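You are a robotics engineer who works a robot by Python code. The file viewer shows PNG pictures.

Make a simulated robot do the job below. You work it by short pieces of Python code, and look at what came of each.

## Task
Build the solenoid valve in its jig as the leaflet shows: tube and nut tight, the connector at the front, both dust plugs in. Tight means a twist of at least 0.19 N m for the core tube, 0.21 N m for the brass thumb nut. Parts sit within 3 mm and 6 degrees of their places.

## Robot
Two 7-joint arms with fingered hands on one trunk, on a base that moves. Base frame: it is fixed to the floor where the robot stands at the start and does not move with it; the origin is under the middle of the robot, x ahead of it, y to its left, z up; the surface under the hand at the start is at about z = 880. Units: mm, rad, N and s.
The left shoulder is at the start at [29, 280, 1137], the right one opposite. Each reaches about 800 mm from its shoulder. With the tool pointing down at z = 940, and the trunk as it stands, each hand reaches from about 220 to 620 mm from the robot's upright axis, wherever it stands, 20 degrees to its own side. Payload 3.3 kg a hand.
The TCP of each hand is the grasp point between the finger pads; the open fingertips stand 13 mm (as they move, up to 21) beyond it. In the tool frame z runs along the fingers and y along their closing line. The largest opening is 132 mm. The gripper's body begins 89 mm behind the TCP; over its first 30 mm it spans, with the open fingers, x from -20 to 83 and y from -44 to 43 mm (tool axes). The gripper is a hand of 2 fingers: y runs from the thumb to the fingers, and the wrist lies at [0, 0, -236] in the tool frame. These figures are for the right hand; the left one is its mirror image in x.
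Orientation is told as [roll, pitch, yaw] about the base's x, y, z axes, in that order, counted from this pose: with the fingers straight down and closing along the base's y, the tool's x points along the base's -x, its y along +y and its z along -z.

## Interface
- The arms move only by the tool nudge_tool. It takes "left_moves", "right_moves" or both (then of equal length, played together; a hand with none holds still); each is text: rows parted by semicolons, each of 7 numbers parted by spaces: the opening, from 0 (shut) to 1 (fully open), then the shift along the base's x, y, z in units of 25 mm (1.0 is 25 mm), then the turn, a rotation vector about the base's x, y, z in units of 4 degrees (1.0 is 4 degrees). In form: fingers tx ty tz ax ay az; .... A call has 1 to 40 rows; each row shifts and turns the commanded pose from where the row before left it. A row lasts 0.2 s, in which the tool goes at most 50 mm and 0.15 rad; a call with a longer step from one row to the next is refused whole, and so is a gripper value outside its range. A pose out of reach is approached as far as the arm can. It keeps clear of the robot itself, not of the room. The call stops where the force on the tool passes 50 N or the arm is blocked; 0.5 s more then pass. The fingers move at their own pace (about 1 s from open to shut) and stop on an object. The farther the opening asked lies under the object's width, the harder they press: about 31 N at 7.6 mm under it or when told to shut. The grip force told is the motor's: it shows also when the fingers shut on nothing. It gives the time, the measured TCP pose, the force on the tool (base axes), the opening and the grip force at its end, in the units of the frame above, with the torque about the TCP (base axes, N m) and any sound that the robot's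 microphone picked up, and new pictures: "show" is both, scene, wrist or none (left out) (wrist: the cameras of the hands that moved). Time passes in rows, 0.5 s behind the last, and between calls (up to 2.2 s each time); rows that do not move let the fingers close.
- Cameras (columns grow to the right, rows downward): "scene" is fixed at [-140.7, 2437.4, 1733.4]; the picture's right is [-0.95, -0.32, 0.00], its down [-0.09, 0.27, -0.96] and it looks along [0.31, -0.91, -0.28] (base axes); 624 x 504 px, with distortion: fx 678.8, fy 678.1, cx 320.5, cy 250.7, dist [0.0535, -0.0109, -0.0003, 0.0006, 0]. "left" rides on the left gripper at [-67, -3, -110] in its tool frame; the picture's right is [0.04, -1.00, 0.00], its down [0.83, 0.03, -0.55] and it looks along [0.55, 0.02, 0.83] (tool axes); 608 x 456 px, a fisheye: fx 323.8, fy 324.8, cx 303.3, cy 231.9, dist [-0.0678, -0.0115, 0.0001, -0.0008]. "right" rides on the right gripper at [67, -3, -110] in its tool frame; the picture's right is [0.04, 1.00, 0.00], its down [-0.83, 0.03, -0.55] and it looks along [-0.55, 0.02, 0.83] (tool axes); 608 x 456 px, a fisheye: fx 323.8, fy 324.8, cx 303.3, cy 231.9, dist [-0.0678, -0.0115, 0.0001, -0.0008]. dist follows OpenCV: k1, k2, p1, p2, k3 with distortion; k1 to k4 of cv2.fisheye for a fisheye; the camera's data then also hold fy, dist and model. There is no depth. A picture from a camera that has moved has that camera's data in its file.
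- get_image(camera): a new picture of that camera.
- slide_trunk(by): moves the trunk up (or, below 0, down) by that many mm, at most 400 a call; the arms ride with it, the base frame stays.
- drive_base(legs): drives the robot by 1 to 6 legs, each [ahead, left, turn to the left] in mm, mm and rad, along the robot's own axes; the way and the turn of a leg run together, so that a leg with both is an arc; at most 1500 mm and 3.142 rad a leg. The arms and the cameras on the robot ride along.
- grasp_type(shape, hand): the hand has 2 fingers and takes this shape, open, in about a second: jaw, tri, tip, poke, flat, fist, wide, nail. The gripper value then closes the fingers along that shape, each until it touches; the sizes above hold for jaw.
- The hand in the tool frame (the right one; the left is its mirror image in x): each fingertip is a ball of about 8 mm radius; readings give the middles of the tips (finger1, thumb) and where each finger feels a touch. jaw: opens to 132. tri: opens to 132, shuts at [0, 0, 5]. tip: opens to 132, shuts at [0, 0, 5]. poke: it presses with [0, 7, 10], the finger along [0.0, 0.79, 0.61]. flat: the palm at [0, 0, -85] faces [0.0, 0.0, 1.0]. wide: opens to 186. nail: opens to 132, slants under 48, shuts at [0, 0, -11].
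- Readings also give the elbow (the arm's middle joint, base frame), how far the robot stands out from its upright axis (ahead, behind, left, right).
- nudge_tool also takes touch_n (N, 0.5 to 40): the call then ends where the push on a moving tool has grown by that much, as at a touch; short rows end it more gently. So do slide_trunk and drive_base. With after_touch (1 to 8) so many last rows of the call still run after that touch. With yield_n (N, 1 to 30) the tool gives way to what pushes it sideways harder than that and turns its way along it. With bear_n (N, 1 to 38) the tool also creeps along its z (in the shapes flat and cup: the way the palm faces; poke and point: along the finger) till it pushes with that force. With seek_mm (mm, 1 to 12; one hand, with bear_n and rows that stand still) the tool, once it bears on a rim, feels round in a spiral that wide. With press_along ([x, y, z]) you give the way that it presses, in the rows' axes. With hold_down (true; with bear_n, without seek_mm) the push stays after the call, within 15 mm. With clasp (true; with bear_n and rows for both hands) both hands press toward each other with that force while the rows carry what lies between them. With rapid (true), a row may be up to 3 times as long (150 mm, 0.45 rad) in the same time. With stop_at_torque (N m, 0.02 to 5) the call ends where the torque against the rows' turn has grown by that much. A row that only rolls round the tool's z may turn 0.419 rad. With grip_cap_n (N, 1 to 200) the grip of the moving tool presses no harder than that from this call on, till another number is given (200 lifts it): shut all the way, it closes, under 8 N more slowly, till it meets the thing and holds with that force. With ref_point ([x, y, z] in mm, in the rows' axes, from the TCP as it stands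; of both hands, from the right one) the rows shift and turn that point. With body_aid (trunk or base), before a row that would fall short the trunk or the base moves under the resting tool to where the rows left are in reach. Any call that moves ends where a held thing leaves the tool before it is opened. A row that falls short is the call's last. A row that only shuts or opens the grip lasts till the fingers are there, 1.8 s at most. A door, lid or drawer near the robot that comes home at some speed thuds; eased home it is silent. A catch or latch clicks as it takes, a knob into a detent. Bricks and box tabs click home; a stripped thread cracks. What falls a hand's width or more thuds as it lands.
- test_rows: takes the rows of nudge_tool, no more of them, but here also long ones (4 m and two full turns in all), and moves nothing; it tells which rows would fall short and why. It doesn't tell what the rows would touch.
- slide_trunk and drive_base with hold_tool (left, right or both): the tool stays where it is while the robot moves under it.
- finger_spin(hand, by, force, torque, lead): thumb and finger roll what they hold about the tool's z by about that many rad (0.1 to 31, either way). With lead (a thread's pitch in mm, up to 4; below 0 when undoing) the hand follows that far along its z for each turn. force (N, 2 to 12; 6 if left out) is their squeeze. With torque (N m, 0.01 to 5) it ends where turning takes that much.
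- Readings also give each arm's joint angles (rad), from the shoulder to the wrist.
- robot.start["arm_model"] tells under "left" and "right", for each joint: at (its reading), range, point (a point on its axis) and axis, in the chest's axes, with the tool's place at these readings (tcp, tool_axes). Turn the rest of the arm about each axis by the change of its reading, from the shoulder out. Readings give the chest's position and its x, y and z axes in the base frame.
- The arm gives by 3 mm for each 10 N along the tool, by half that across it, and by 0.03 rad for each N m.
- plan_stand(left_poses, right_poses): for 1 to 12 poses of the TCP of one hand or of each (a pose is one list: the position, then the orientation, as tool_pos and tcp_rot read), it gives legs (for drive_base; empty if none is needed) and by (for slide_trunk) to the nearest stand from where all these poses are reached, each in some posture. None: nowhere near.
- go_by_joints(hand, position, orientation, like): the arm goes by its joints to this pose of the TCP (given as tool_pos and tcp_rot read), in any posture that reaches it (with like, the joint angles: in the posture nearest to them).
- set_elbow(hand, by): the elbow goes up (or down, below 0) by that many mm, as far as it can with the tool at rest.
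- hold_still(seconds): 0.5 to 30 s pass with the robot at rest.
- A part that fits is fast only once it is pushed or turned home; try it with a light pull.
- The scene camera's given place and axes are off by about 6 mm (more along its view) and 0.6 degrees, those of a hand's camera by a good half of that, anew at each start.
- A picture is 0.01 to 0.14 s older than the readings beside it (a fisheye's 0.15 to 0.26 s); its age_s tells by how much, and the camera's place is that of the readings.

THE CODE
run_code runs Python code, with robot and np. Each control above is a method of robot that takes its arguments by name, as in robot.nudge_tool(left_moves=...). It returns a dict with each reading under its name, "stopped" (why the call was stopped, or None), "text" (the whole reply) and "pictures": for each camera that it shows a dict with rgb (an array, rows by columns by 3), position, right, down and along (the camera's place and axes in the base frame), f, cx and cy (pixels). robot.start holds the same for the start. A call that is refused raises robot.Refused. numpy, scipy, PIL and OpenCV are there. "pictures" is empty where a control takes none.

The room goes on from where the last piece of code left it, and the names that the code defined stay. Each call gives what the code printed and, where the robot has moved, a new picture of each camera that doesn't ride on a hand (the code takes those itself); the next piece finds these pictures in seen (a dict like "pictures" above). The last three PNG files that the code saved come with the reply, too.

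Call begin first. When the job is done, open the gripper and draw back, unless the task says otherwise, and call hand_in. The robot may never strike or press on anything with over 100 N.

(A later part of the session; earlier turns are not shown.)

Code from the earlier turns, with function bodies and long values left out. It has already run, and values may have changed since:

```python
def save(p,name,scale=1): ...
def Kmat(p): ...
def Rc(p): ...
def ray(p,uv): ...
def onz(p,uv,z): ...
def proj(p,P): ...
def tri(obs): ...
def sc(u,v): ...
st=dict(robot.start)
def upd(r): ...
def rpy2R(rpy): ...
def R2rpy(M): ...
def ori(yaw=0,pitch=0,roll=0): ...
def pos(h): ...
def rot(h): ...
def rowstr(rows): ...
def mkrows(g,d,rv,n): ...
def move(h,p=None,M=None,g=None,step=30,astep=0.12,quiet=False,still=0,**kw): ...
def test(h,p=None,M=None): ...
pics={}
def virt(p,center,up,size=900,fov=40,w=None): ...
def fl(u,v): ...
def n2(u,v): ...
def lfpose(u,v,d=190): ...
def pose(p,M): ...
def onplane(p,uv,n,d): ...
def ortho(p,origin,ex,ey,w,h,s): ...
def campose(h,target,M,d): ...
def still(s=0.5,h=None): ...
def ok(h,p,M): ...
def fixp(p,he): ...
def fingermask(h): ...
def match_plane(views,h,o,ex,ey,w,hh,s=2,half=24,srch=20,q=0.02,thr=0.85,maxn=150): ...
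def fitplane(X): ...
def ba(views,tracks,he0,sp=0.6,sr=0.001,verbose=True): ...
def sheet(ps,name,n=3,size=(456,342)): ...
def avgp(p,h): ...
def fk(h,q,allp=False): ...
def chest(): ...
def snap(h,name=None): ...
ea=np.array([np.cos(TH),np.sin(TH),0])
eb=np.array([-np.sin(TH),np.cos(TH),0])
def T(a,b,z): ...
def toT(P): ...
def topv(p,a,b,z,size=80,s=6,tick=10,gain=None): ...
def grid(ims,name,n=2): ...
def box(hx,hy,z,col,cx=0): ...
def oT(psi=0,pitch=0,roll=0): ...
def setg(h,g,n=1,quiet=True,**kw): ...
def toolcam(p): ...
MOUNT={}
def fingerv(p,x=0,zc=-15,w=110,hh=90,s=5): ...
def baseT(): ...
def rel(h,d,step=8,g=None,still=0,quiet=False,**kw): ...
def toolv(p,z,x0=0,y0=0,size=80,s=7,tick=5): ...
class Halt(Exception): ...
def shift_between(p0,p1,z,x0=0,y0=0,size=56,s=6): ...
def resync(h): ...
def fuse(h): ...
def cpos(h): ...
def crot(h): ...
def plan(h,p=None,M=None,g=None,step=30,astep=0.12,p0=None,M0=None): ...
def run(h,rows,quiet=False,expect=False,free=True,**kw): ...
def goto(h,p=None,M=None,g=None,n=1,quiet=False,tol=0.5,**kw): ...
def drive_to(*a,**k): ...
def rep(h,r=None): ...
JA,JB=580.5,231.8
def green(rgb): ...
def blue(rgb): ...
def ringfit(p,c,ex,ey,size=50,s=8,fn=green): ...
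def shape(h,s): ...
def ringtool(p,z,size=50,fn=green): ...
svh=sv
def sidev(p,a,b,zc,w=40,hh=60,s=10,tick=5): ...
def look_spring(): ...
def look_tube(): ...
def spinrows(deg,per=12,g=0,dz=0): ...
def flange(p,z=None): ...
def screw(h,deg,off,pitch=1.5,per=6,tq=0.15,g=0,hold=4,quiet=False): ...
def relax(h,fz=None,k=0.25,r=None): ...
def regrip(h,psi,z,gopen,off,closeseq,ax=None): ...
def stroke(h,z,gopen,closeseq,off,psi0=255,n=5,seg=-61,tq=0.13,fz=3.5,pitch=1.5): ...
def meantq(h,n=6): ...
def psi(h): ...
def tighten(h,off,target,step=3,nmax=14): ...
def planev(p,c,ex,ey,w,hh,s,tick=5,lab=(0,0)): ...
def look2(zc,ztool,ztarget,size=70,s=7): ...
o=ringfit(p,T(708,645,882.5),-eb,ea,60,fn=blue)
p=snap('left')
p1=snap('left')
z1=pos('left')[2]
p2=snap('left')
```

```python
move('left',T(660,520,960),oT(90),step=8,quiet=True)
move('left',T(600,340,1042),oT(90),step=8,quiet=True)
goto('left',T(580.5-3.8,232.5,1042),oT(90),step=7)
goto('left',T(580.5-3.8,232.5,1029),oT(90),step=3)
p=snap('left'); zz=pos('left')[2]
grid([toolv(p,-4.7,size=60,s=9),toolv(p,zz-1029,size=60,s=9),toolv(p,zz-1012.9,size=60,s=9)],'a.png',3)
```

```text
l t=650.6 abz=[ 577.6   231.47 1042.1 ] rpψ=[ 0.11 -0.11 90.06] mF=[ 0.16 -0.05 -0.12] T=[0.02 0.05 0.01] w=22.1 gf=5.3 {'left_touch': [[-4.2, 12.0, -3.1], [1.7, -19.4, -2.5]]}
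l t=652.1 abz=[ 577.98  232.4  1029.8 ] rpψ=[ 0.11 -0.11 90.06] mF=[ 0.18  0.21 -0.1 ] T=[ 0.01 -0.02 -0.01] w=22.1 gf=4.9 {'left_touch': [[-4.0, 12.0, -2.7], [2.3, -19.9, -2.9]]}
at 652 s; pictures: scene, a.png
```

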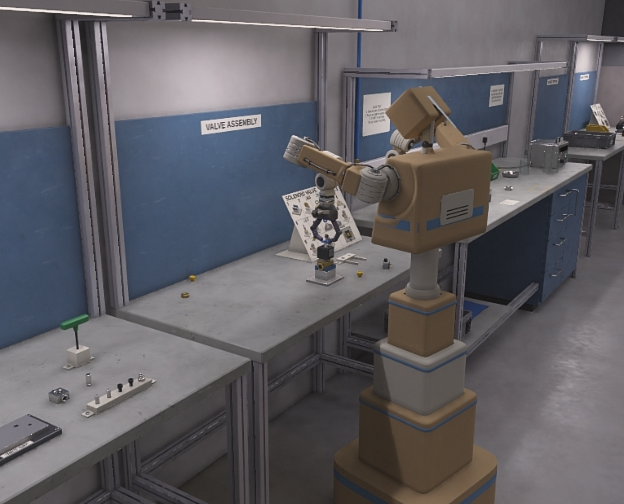

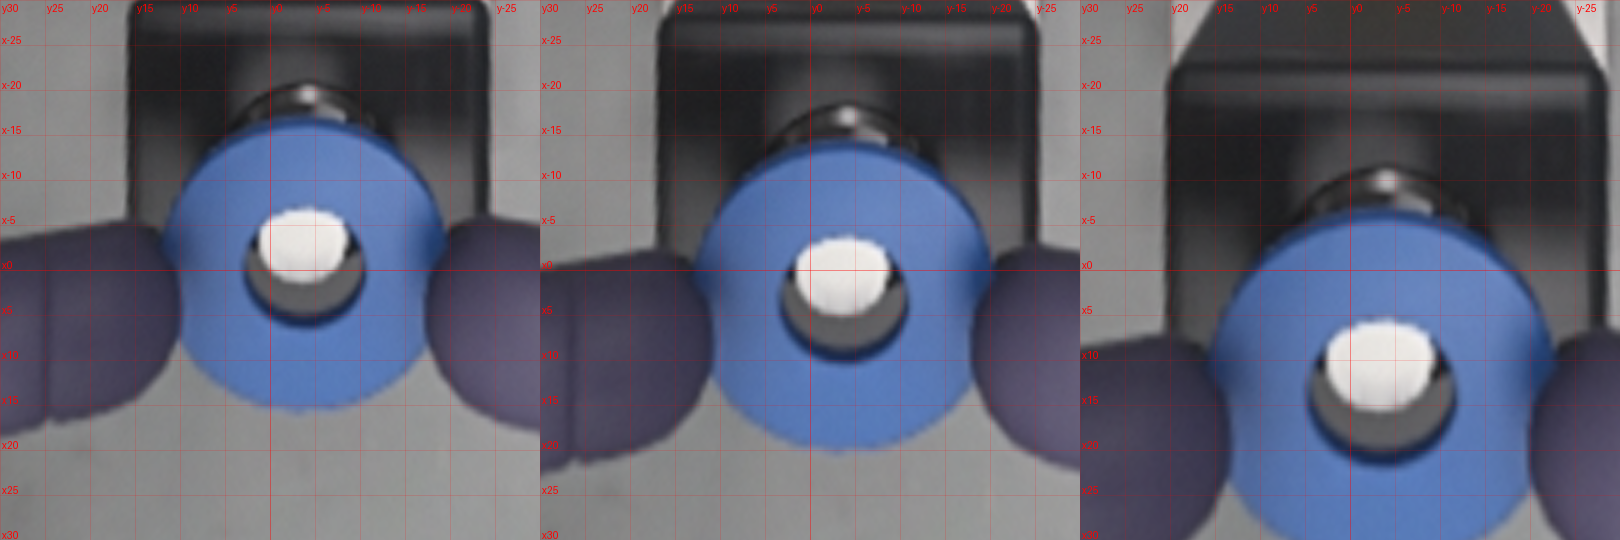

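```python
rel('left',[0,0,-7],step=1.2,still=2); p0=snap('left')
r=rel('left',[0,0,-16],step=1.2,touch_n=1.5,expect=True); still(0.5,'left'); p=snap('left')
grid([toolv(p0,-4.7,size=60,s=9),toolv(p,-4.7,size=60,s=9)],'a.png',2)
```

```text
l t=653.7 abz=[ 577.15  232.8  1022.1 ] rpψ=[ 0.11 -0.11 90.06] mF=[ 0.4  -0.2  -0.04] T=[0.01 0.02 0.  ] w=22.1 gf=4.7 {'left_touch': [[-2.6, 12.2, -3.1], [2.2, -18.9, -3.2]]}
l t=656.7 abz=[ 577.46  231.64 1011.5 ] rpψ=[ 0.   -0.11 90.06] F=[0.  0.2 1.3] T=[-0.01  0.03  0.  ] w=22.4 gf=5.0 STOP: stopped in row 13 (left hand): the force on the tool changed by as much as was asked; the commanded pose now lies on the row's line, as far along as the tool got {'left_touch': [[-4.1, 11.8, -3.0], [1.9, -19.5, -3.0]]}
l t=657.2 abz=[ 577.46  231.64 1011.5 ] rpψ=[ 0.   -0.11 90.06] mF=[-0.09 -0.04  1.3 ] T=[-0.01 -0.04 -0.02] w=22.4 gf=4.9 {'left_touch': [[-3.0, 11.7, -3.5], [2.0, -18.4, -3.0]]}
at 657 s; pictures: scene, a.png
```

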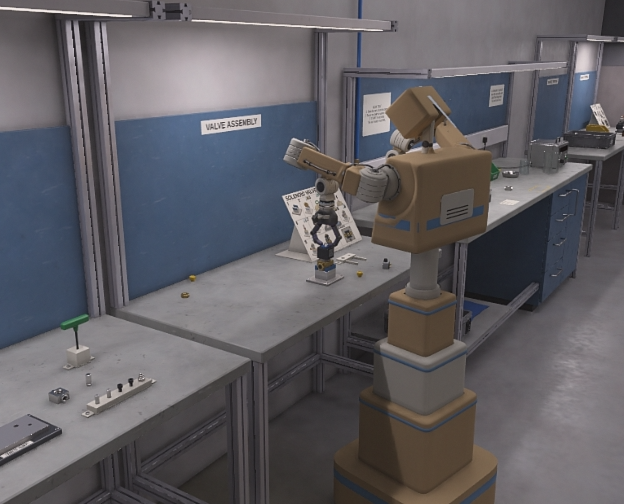

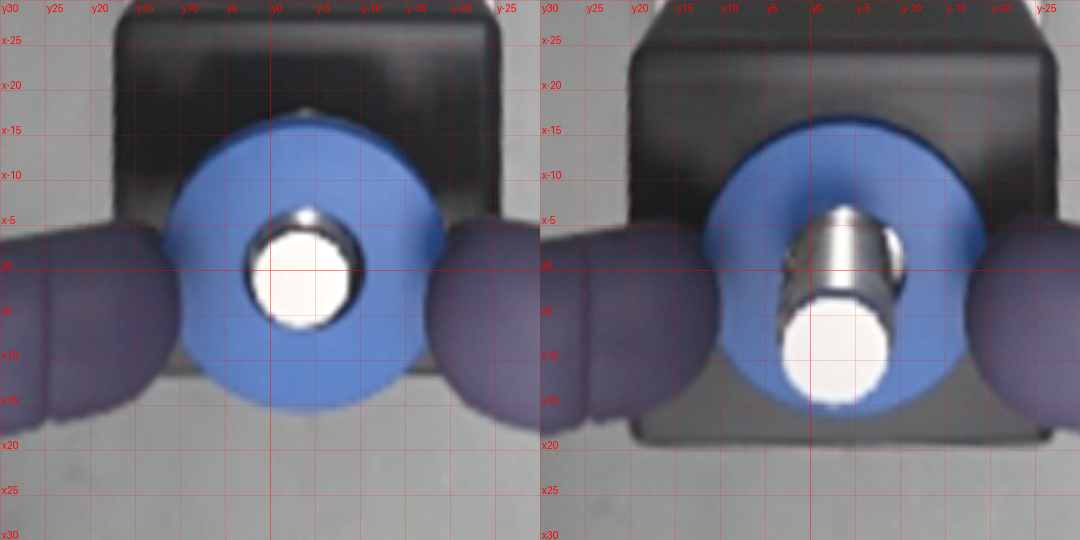

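```python
rel('left',[-0.3,0,0.9],still=2,quiet=True)
run('left',[[g,0,0,0,0,0,0] for g in (0.19,0.23,0.27,0.31,0.33)])
rel('left',[0,0,45],step=5,still=2); p=snap('left','washer_done')
grid([topv(p,JA,JB,1015,70,9,5)],'a.png',1)
for nm,fnn,c in [('nut',None,(905,670)),('plugB',None,(995,520))]:
    pass
grid([topv(pics['w0'],905,670,888,100,5),topv(pics['w0'],995,520,895,100,5),topv(svh[0],995,520,895,100,5)],'b.png',3)
```

```text
l t=660.1 abz=[ 577.53  231.76 1013.5 ] rpψ=[ 0.11 -0.11 90.06] mF=[ 0.   -0.13 -0.03] T=[-0.02 -0.01 -0.01] w=41.3 gf=0.1
l t=662.4 abz=[ 577.35  232.44 1056.4 ] rpψ=[ 0.11 -0.11 90.06] mF=[-0.35  0.06 -0.04] T=[-0.02 -0.01  0.01] w=41.5 gf=0.1
at 662 s; pictures: scene, a.png, b.png
```

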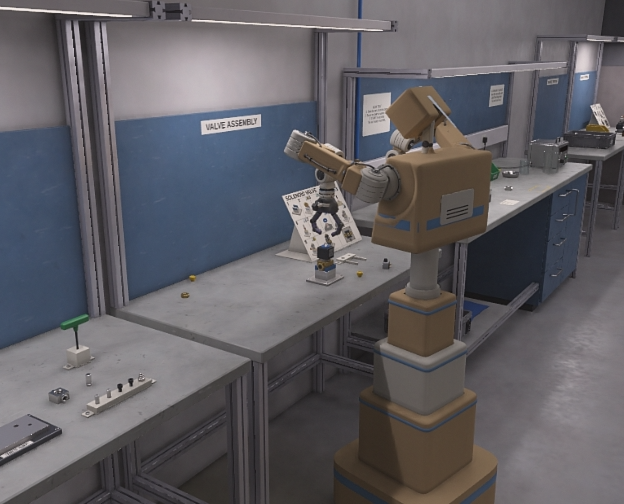

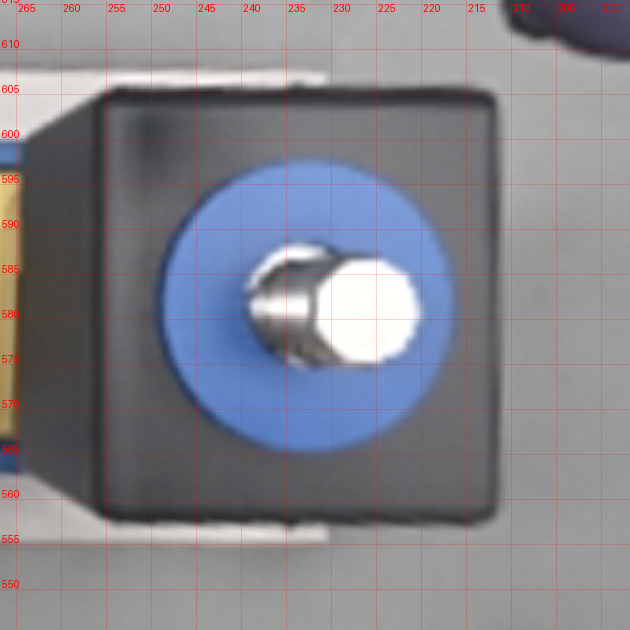

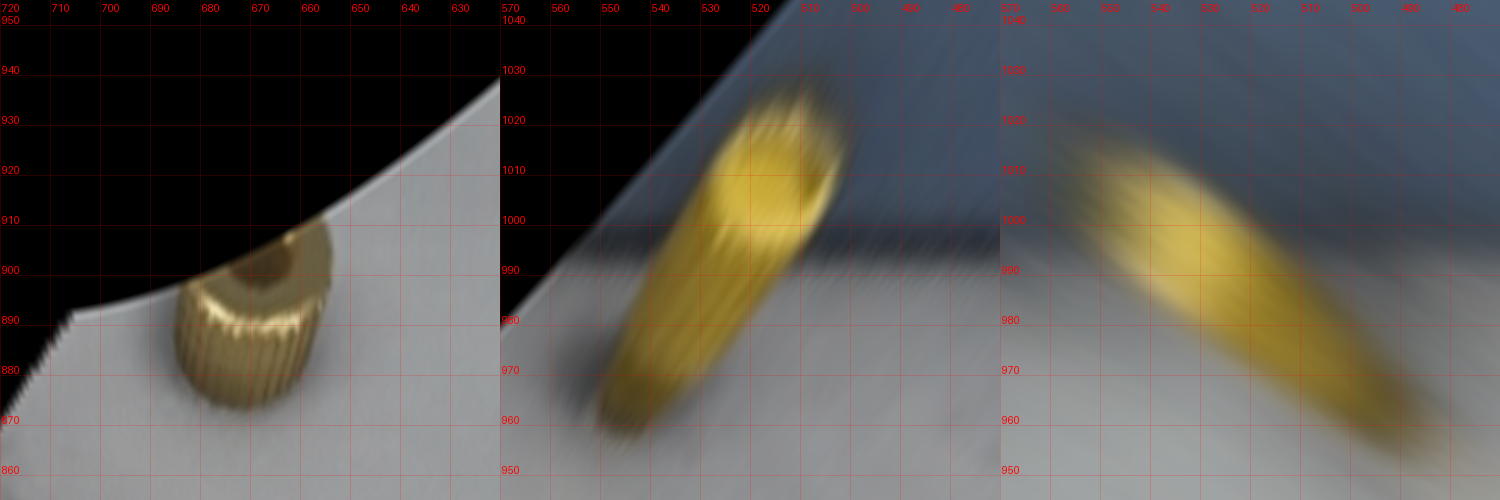

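```python
goto('left',T(600,470,1090),oT(90),n=0)
shape('left','jaw'); setg('left',0.4,1,grip_cap_n=200)
drive_to(195,430,-55,turn_first=False); rep('left'); rep('right')
print(st['left_joint angles'])
for ps in (0,90,180): print(ps,ok('left',T(898,669,960),oT(ps)),ok('left',T(898,669,890),oT(ps)))
print(ok('left',T(950,526,960),oT(0,-45)),ok('left',T(990,526,899),oT(0,-45)))
```

```text
l t=664.8 abz=[ 598.84  471.27 1087.9 ] rpψ=[ 0.    0.23 89.83] mF=[ 0.15  0.73 -0.01] T=[ 0.01  0.   -0.01] w=41.5 gf=0.1
base [198.14 433.03 -55.59] None {}
l t=672.4 abz=[ 694.57  376.33 1088.4 ] rpψ=[-0.06  0.06 46.34] F=[ 1.5 -0.   0.1] T=[-0.01 -0.02 -0.01] w=52.5 gf=0.1
r t=672.4 abz=[ 210.26   77.09 1089.5 ] rpψ=[  0.11  -0.06 -11.24] F=[-0.4  0.5  0.4] T=[0.02 0.03 0.01] w=131.0 gf=0.0
[2.297, 0.998, -2.203, 2.086, -1.384, 0.316, -0.365]
left hand would fall short: row 6, 7, 8, 9, 10, 11, 12, 13 (row 6: joint 3, 5 at its end (1 is at the shoulder); short by 30.0 mm and 0.07 rad; another posture of the arm reaches the last pose; with body_aid the robot looks for a place from which the rows are in reach)
0 False True
left hand would fall short: row 6, 7, 8, 9, 10, 11, 12, 13 (row 6: joint 3, 5 at its end (1 is at the shoulder); short by 30.0 mm and 0.052 rad; another posture of the arm reaches the last pose; with body_aid the robot looks for a place from which the rows are in reach)
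90 False True
left hand would fall short: row 8, 9, 10, 11, 12, 13, 14, 15, 16, 17, 18, 19, 20 (row 8: joint 3, 5 at its end (1 is at the shoulder); short by 11.0 mm and 0.052 rad; another posture of the arm reaches the last pose; with body_aid the robot looks for a place from which the rows are in reach)
180 False True
True True
at 672 s; pictures: scene
```

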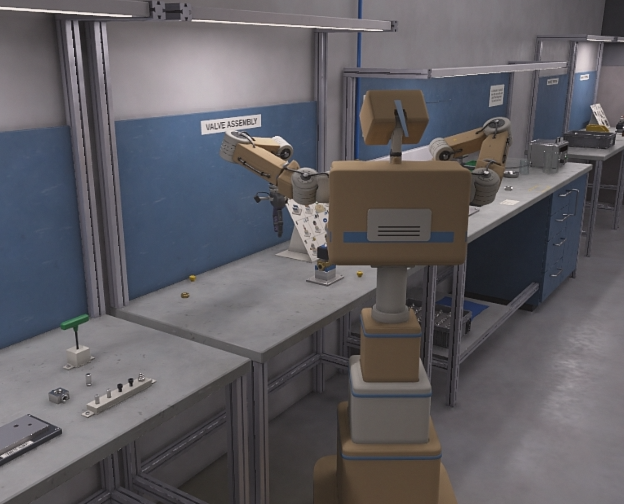

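```python
if ok('left',T(790,480,940),oT(70)): goto('left',T(790,480,940),oT(70),n=0)
print(st['left_joint angles'],toT(st['left_elbow']))
if ok('left',T(898,669,925),oT(70)): goto('left',T(898,669,925),oT(70),step=20)
print(st['left_joint angles'],toT(st['left_elbow']))
p=snap('left','nut0'); save(p,'b.png',2)
grid([topv(p,898,669,892,50,12,5),topv(p,898,669,881,50,12,5)],'a.png')
```

```text
l t=675.2 abz=[789.38 477.7  939.2 ] rpψ=[-0.11  0.11 70.29] mF=[ 0.11 -0.16  0.11] T=[-0.01  0.03 -0.01] w=52.5 gf=0.1
[1.887, 1.346, -2.238, 1.761, -1.197, -0.003, -0.552] [ 719.99  656.8  1320.1 ]
l t=678.6 abz=[898.18 668.18 925.6 ] rpψ=[-0.23 -0.11 70.29] mF=[-0.38 -0.05 -0.18] T=[ 0.    0.   -0.02] w=52.5 gf=0.1
[1.689, 1.497, -2.215, 0.984, -1.117, 0.288, -1.393] [ 705.76  697.53 1305.2 ]
at 679 s; pictures: scene, b.png, a.png
```

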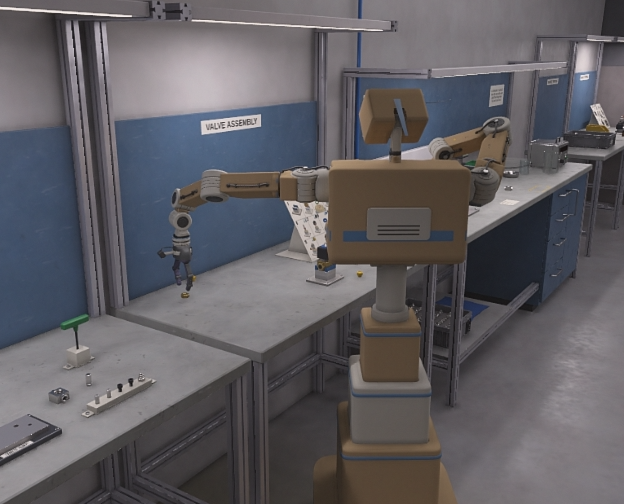

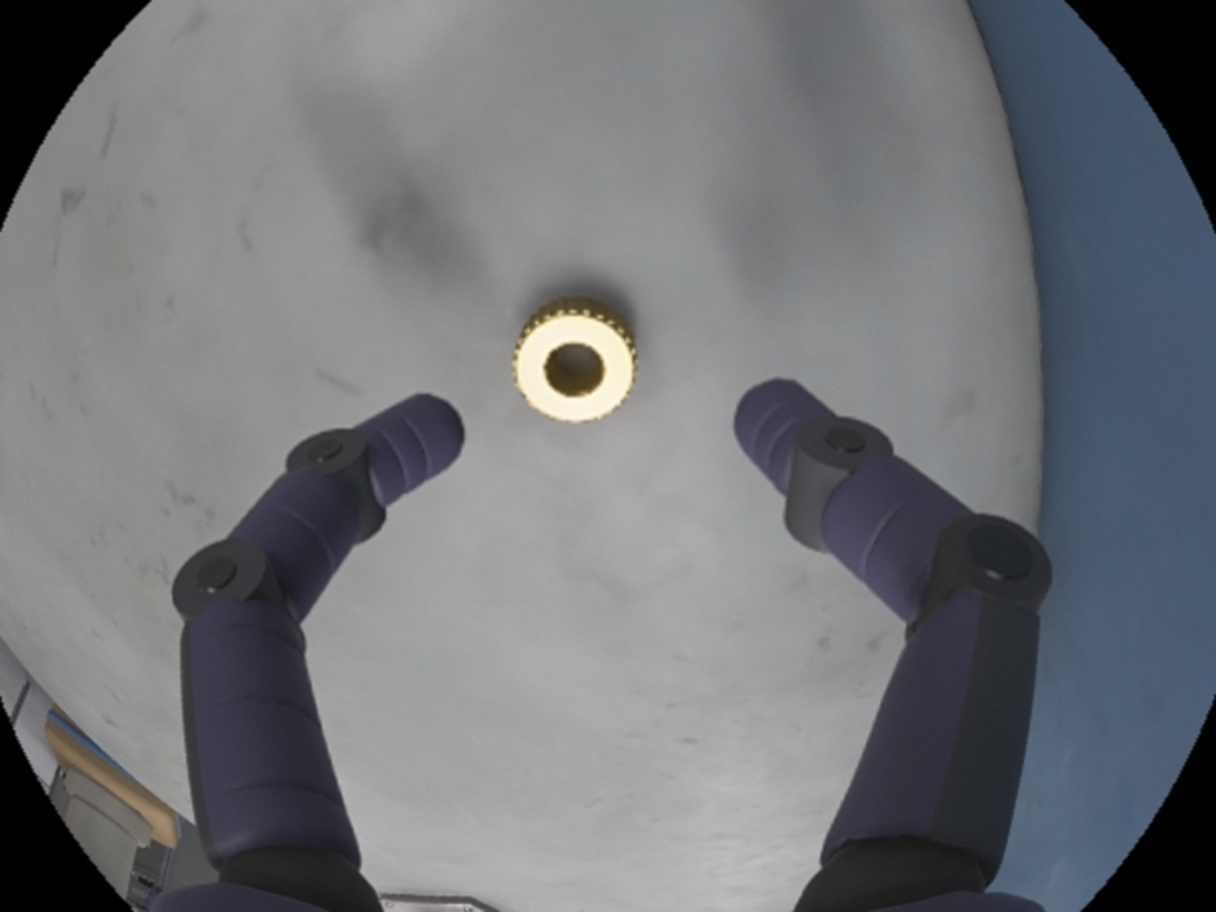

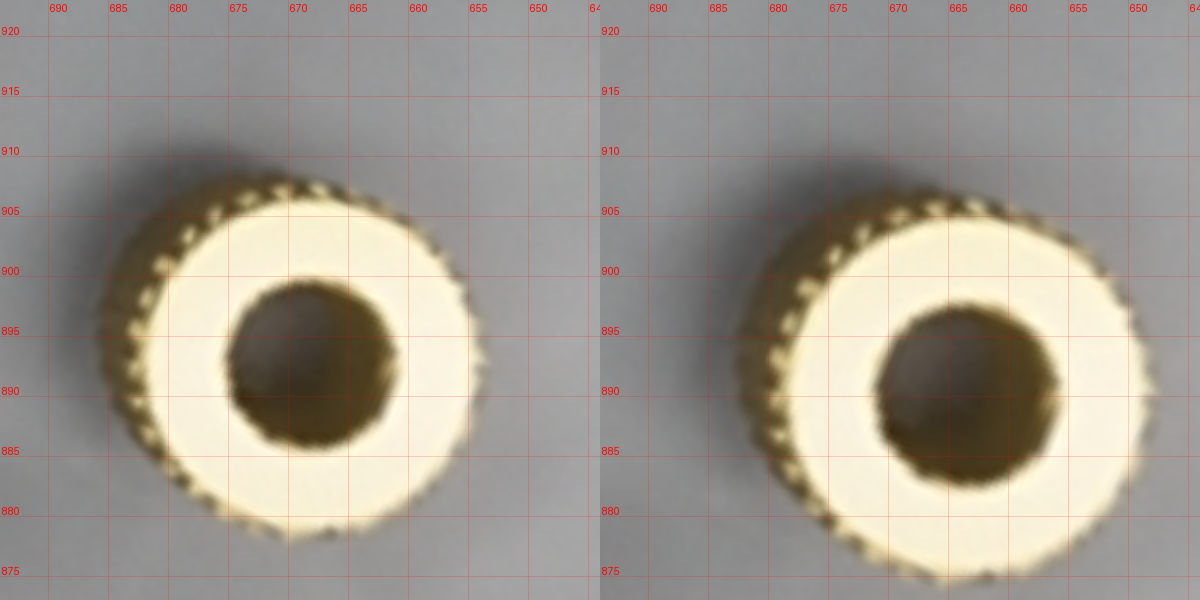

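```python
goto('left',T(892.7,668,925),oT(90),step=20)
shape('left','nail'); setg('left',0.31,1,quiet=False)
M=oT(90)
goto('left',T(892.7,668,902)+M@[0,1.0,0],M,step=6); p0=snap('left'); z0=pos('left')[2]
grid([toolv(p0,z0-892.5,size=70,s=8)],'a.png',1)
```

```text
l t=679.7 abz=[894.62 669.53 925.1 ] rpψ=[ 0.17 -0.23 90.06] mF=[-0.34  0.19 -0.01] T=[-0.01  0.02  0.01] w=52.5 gf=0.0
l t=683.1 abz=[894.62 669.53 925.2 ] rpψ=[ 0.17 -0.11 89.89] mF=[-0.08  0.06  0.11] T=[-0.02  0.01 -0.03] w=33.7 gf=0.2
l t=684.6 abz=[890.83 668.23 901.4 ] rpψ=[ 0.17 -0.11 89.89] mF=[-0.02  0.41  0.01] T=[-0.02  0.01  0.01] w=38.4 gf=0.0
at 685 s; pictures: scene, a.png
```

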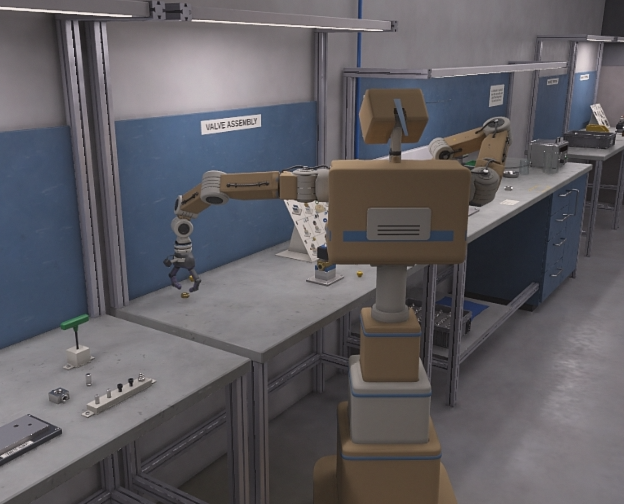

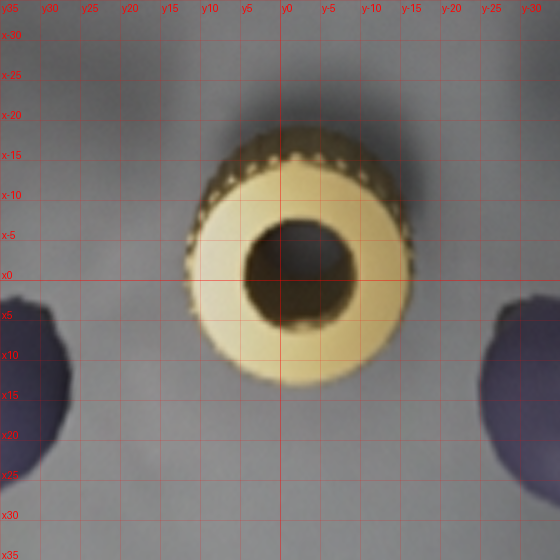

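```python
rel('left',[1.0,0.4,-17],step=4,still=2,touch_n=3)
r=rel('left',[0,0,-11],step=1.2,touch_n=2.0,expect=True); still(0.5,'left')
p=snap('left'); z0=pos('left')[2]; grid([toolv(p,z0-892.5,size=60,s=9),toolv(p,z0-880.7,size=60,s=9)],'a.png',2)
```

```text
l t=686.2 abz=[892.87 669.9  884.1 ] rpψ=[ 0.17 -0.11 89.89] mF=[-0.21  0.17  0.05] T=[0.   0.02 0.02] w=38.4 gf=0.2
l t=688.6 abz=[893.58 669.56 879.  ] rpψ=[ 0.17 -0.11 89.89] F=[-0.3  0.7  0.4] T=[-0.01 -0.01  0.01] w=38.8 gf=0.0 STOP: stopped in row 9 (left hand): the force on the tool changed by as much as was asked; the commanded pose now lies on the row's line, as far along as the tool got {'left_touch': [[0.9, 23.9, -3.3], None]}
l t=689.1 abz=[893.58 669.56 879.  ] rpψ=[ 0.17 -0.11 89.89] mF=[-0.23 -0.33  0.76] T=[0.05 0.01 0.01] w=38.8 gf=0.1 {'left_touch': [[-0.1, 23.5, -3.1], None]}
at 689 s; pictures: scene, a.png
```

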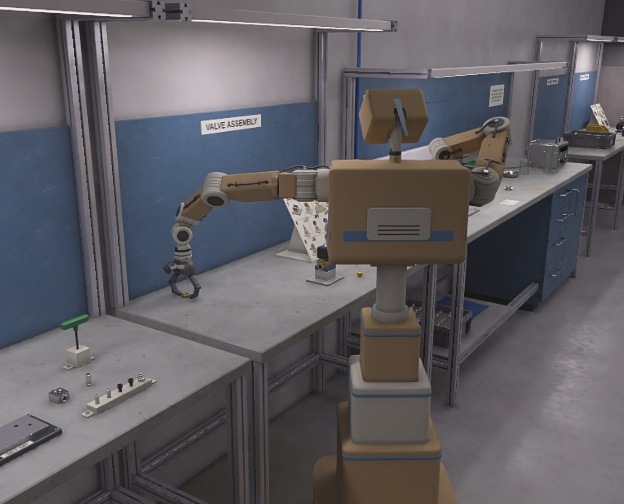

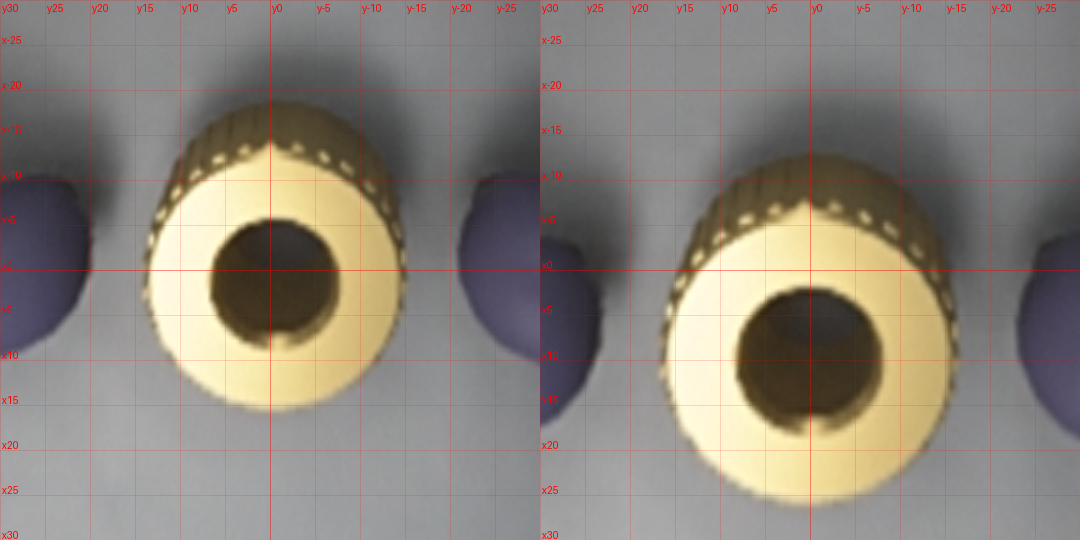

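```python
rel('left',[0,-0.3,0.5],still=2,quiet=True)
r=run('left',[[0,0,0,0,0,0,0]]*8,grip_cap_n=7); print(st['left_fingertips'])
p1=snap('left')
rel('left',[0,0,12],step=3,still=4); print(st['left_fingertips'])
p2=snap('left')
grid([toolv(p1,-14.3,size=60,s=9),toolv(p2,-14.3,size=60,s=9),toolv(p2,-2.5,size=60,s=9)],'a.png',3)
```

```text
l t=692.4 abz=[892.03 669.57 878.2 ] rpψ=[ 0.17 -0.11 89.89] mF=[0.08 0.05 0.  ] T=[0.03 0.02 0.04] w=23.4 gf=7.1 {'left_touch': [[0.5, 12.5, -10.9], [-1.1, -15.0, -10.8]]}
[[-0.2, 18.9, -11.3], [0.3, -20.7, -12.3]]
l t=694.1 abz=[891.16 668.93 889.7 ] rpψ=[ 0.17 -0.11 89.89] mF=[-0.08  0.08 -0.34] T=[0.01 0.02 0.  ] w=23.4 gf=7.4 {'left_touch': [[1.5, 12.8, -10.0], [-1.7, -15.3, -12.1]]}
[[-0.2, 18.9, -11.3], [0.3, -20.7, -12.3]]
at 694 s; pictures: scene, a.png
```

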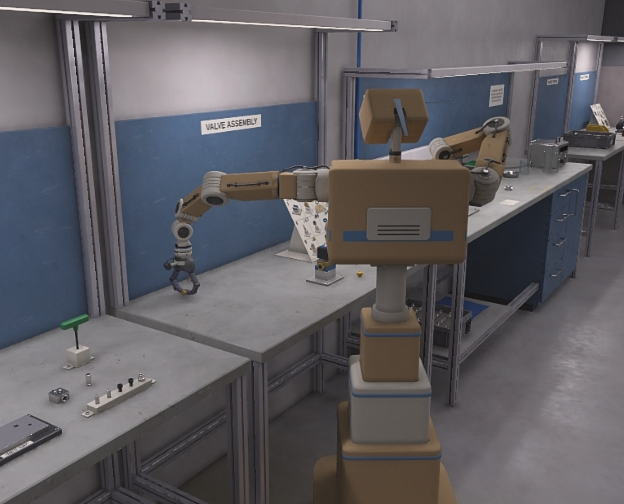

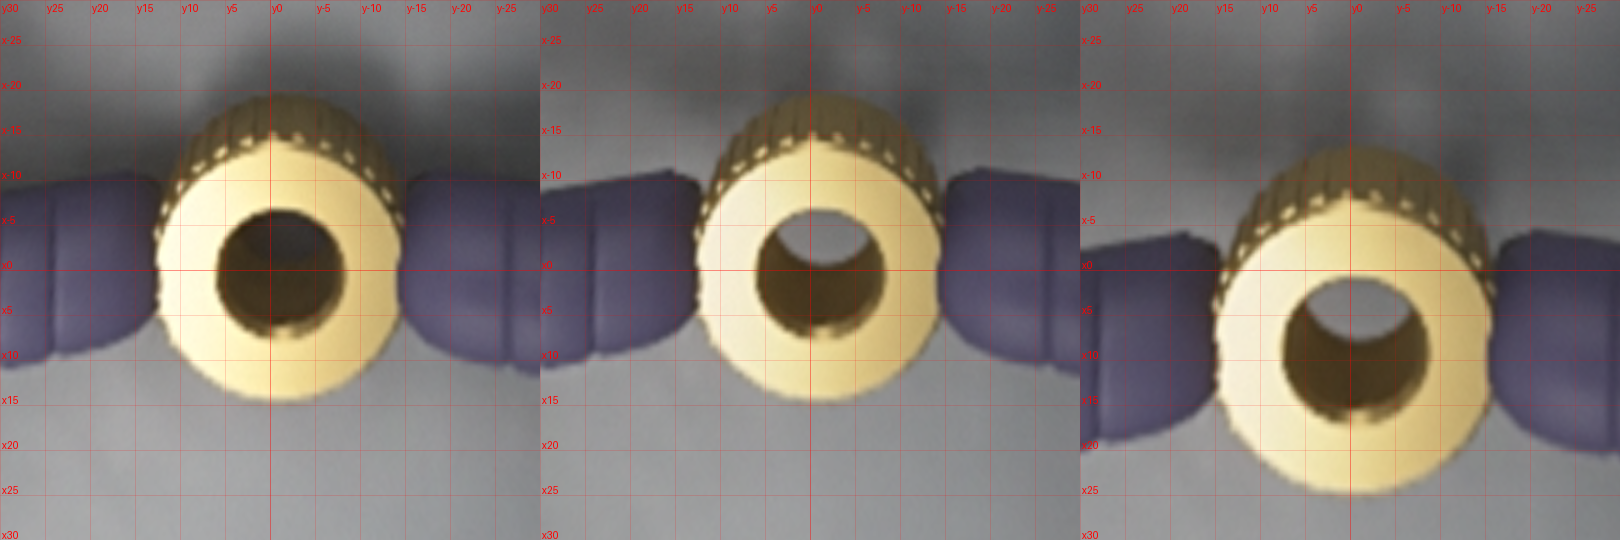

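```python
move('left',T(800,520,910),oT(70),step=9,astep=0.05,quiet=True)
move('left',T(700,400,915),oT(50),step=9,astep=0.05)
drive_to(175,70,0,turn_first=True); rep('left'); rep('right')
p2=snap('left'); grid([toolv(p2,-14.3,size=60,s=9)],'a.png',1)
```

```text
l t=702.6 abz=[701.1  400.04 915.7 ] rpψ=[ 0.11 -0.23 50.07] F=[-0.2 -0.1 -1.5] T=[0.02 0.01 0.02] w=22.9 gf=7.2 {'left_touch': [[-0.2, 13.1, -10.9], [-1.5, -14.7, -12.0]]}
base [171.17  63.29  -0.53] None {'left_touch': [[0.2, 13.6, -10.7], [-0.5, -14.9, -11.8]]}
l t=708.3 abz=[482.46 459.86 914.6 ] rpψ=[  0.17  -0.06 105.07] F=[-0.4  0.8 -0.3] T=[ 0.05 -0.01 -0.01] w=23.5 gf=6.9
r t=708.3 abz=[ 467.23 -124.75 1087.9 ] rpψ=[ 0.06  0.06 43.88] F=[-0.8 -0.2  0.2] T=[-0.   -0.02  0.03] w=131.0 gf=0.1
at 708 s; pictures: scene, a.png
```

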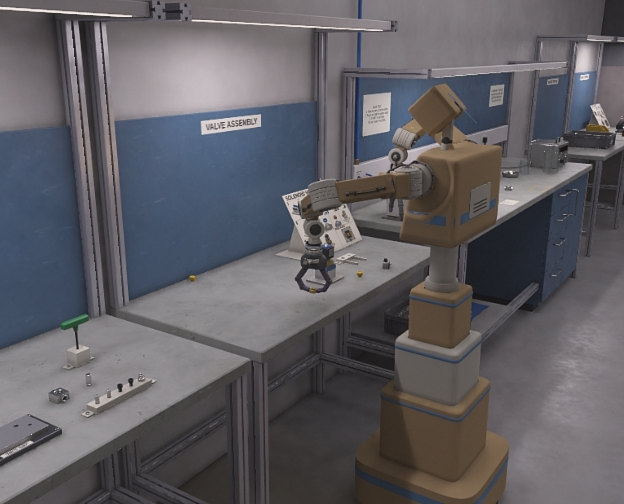

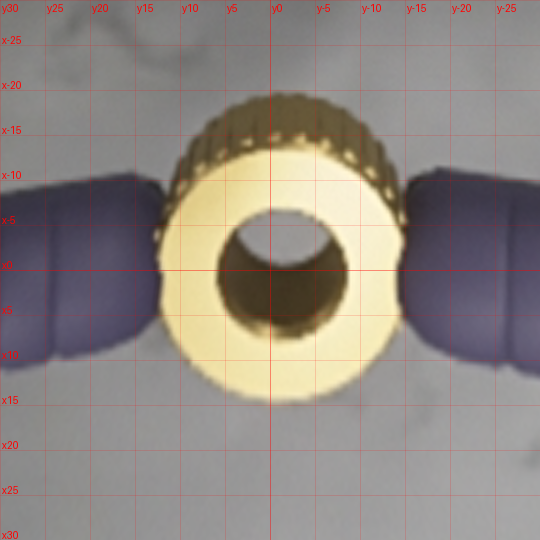

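```python
OBSR=(T(580,105,1015),oT(90,-50))
goto('right',T(560,40,1070),OBSR[1],n=0); goto('right',*OBSR,n=0,step=15)
move('left',T(540,400,1045),oT(150),step=8,astep=0.05,quiet=True)
goto('left',T(580.3,231.3,1045),oT(180),step=7,astep=0.05)
goto('left',T(580.3,231.3,1031),oT(180),step=3)
def look_nut():
    p=snap('left'); pr=snap('right'); print('cam',toT(p['position']-p['R']@MOUNT['left'][0]),'cmd',toT(cpos('left')))
    return [sidev(pr,JA,JB,1030,60,60,9),toolv(p,-2.5,size=60,s=9),toolv(p,pos('left')[2]-1012.9,size=60,s=9)]
grid(look_nut(),'a.png',3)
```

```text
r t=710.8 abz=[ 559.08   38.37 1069.7 ] rpψ=[ -0.06 -49.79  90.06] mF=[0.33 0.74 0.43] T=[-0.02 -0.04 -0.02] w=131.0 gf=0.1 {'left_touch': [[-0.3, 13.4, -11.0], [-1.1, -15.3, -11.5]]}
r t=712.5 abz=[ 582.07  105.63 1016.  ] rpψ=[ -0.11 -50.13  90.29] mF=[ 0.48  0.03 -0.02] T=[0.01 0.   0.02] w=131.0 gf=0.0 {'left_touch': [[-0.2, 12.5, -10.9], [-1.3, -14.8, -11.5]]}
l t=723.8 abz=[ 578.5  231.6 1045.2] rpψ=[ -0.23  -0.11 180.24] mF=[-0.02  0.17 -0.53] T=[-0.02  0.   -0.03] w=23.5 gf=7.1 {'left_touch': [[-0.3, 13.1, -10.7], [0.3, -15.5, -11.4]]}
l t=726.0 abz=[ 579.45  231.13 1030.9 ] rpψ=[ -0.23  -0.11 180.24] mF=[ 0.22 -0.37 -0.32] T=[0.03 0.02 0.  ] w=23.5 gf=7.1 {'left_touch': [[0.2, 12.8, -10.9], [0.0, -14.7, -12.8]]}
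cam [ 579.21  230.83 1031.53] cmd [ 580.3  231.3 1031. ]
at 726 s; pictures: scene, a.png
```

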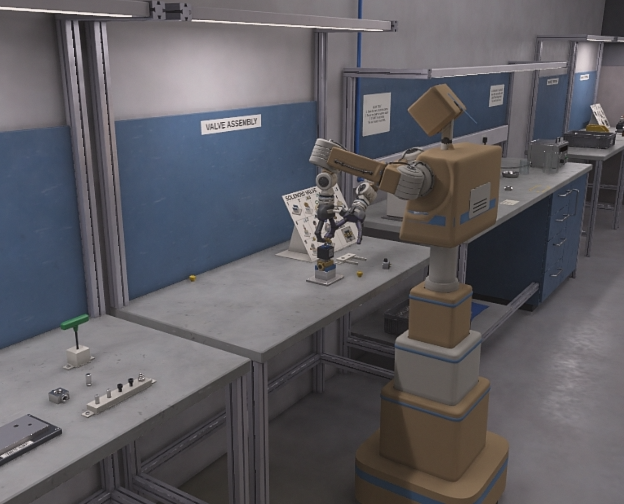

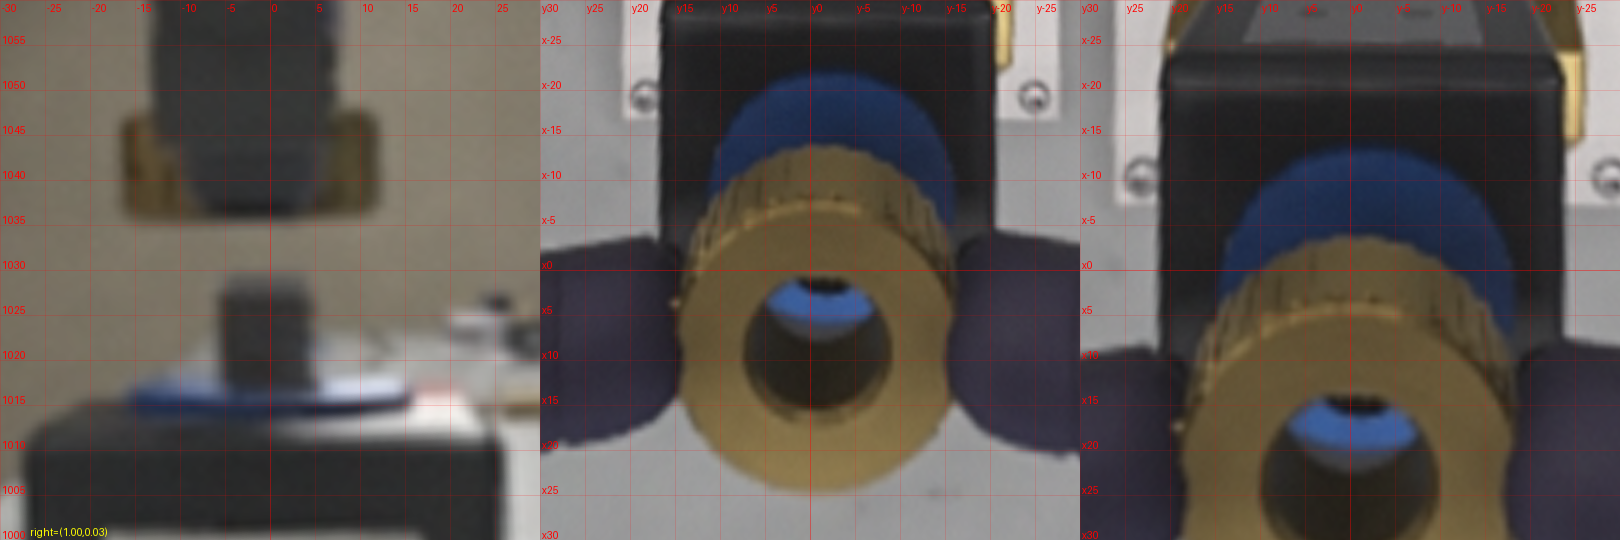

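```python
rel('left',[1.1,0.2,-4],step=1.5,still=3)
grid(look_nut(),'a.png',3)
```

```text
l t=727.3 abz=[ 580.18  231.52 1027.7 ] rpψ=[ -0.23  -0.11 180.24] mF=[-0.07 -0.07 -0.23] T=[0.01 0.04 0.01] w=23.5 gf=6.4 {'left_touch': [[-0.1, 13.4, -11.6], [0.0, -15.8, -11.8]]}
cam [ 580.72  231.16 1027.98] cmd [ 581.16  231.5  1027.14]
at 727 s; pictures: scene, a.png
```

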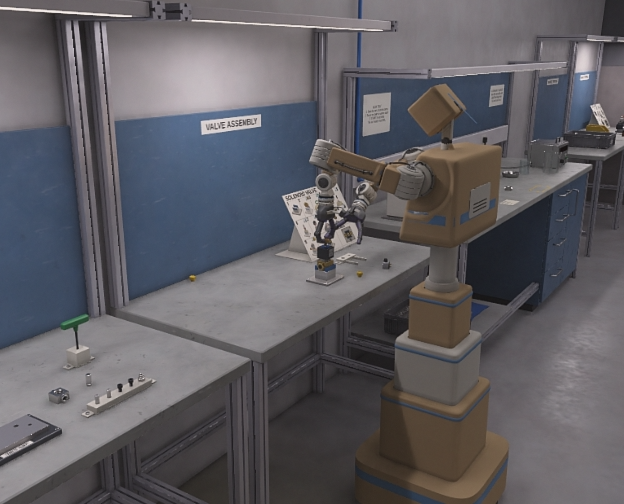

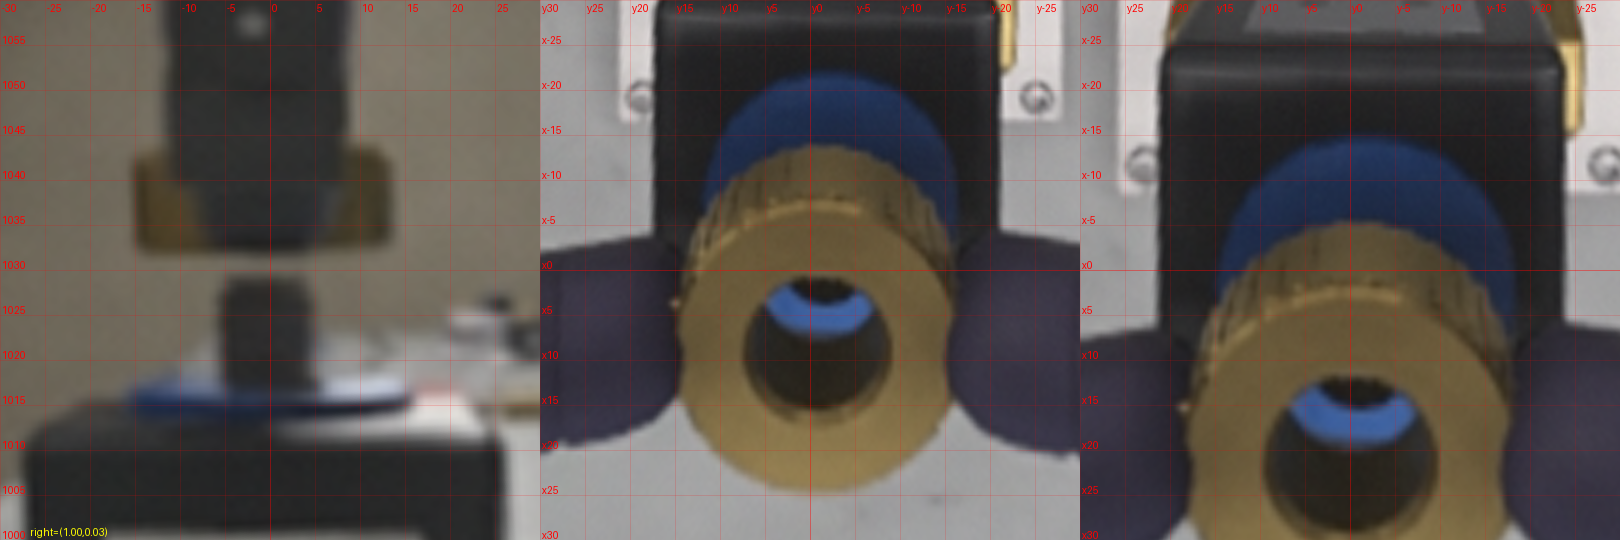

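```python
r=rel('left',[0.1,0.1,-14],step=0.7,touch_n=1.8,expect=True); still(1,'left')
grid(look_nut(),'a.png',3)
```

```text
l t=730.4 abz=[ 581.32  231.1  1019.2 ] rpψ=[ -0.23  -0.23 180.24] F=[-0.3  1.4 -0.4] T=[-0.01 -0.02  0.03] w=23.5 gf=7.0 STOP: stopped in row 13 (left hand): the force on the tool changed by as much as was asked; the commanded pose now lies on the row's line, as far along as the tool got {'left_touch': [[-0.5, 12.4, -11.2], [0.2, -15.0, -11.8]]}
l t=731.4 abz=[ 581.51  231.15 1019.3 ] rpψ=[ -0.23  -0.11 180.24] mF=[-0.06  1.43 -0.46] T=[-0.02  0.01 -0.01] w=23.5 gf=7.0 {'left_touch': [[-0.1, 13.0, -11.1], [0.1, -14.8, -11.7]]}
cam [ 581.24  230.88 1019.72] cmd [ 581.32  231.1  1019.2 ]
at 731 s; pictures: scene, a.png
```

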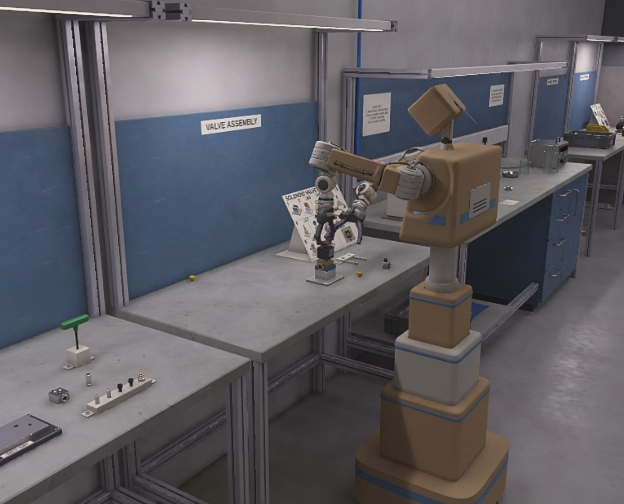

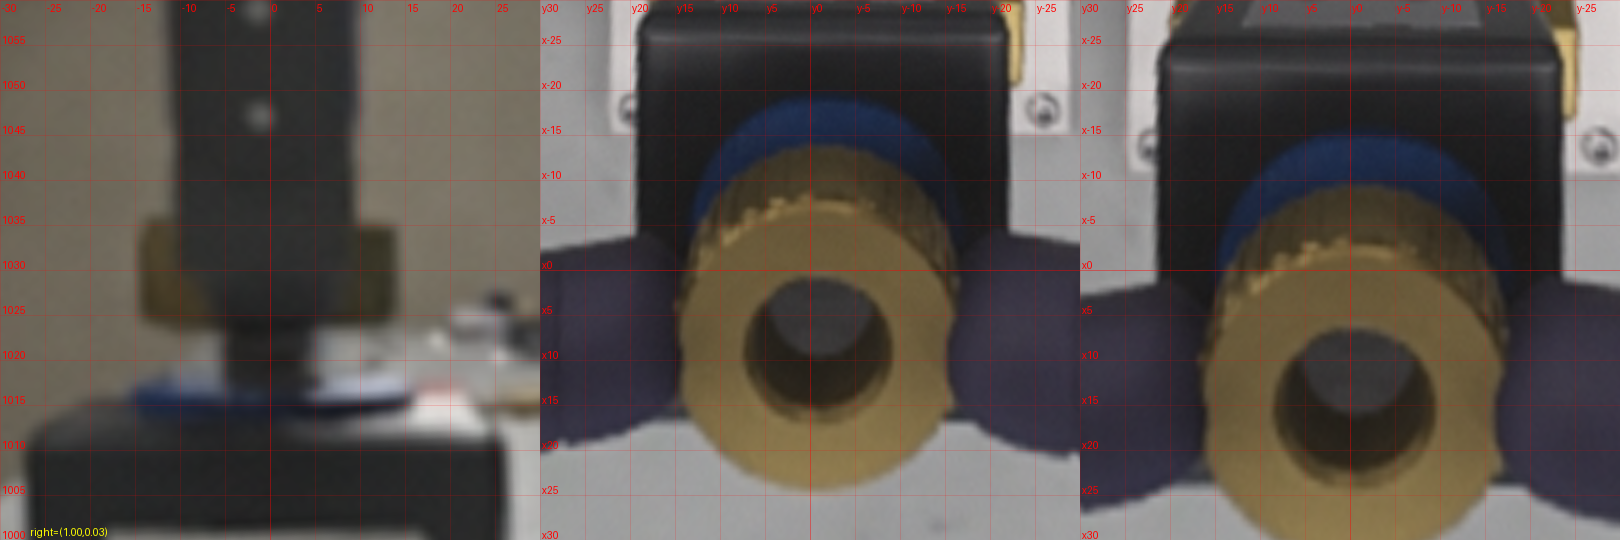

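```python
rel('left',[0,0.4,0],still=3,free=False)
r=rel('left',[0,0,-7],step=0.6,touch_n=2.2,expect=True); still(1,'left')
grid(look_nut(),'a.png',3)
```

```text
l t=732.3 abz=[ 581.1   231.14 1019.  ] rpψ=[ -0.23  -0.11 180.24] mF=[1.05 0.65 0.88] T=[-0.01 -0.02 -0.03] w=23.5 gf=6.9 {'left_touch': [[0.2, 12.9, -11.7], [-0.1, -15.0, -12.2]]}
l t=733.5 abz=[ 581.05  231.33 1019.  ] rpψ=[ -0.23  -0.11 180.24] F=[ 1.9  0.1 -0.5] T=[0.01 0.04 0.02] w=23.5 gf=6.9 STOP: stopped in row 4 (left hand): the force on the tool changed by as much as was asked; the commanded pose now lies on the row's line, as far along as the tool got {'left_touch': [[0.2, 13.4, -11.0], [0.2, -15.0, -12.1]]}
l t=734.5 abz=[ 581.15  231.36 1019.  ] rpψ=[ -0.23  -0.11 180.24] mF=[ 0.73 -0.07  0.06] T=[ 0.01 -0.03  0.  ] w=23.5 gf=7.2 {'left_touch': [[0.1, 12.5, -10.7], [-0.2, -15.3, -12.2]]}
cam [ 580.93  231.11 1019.47] cmd [ 581.05  231.33 1019.  ]
at 735 s; pictures: scene, a.png
```

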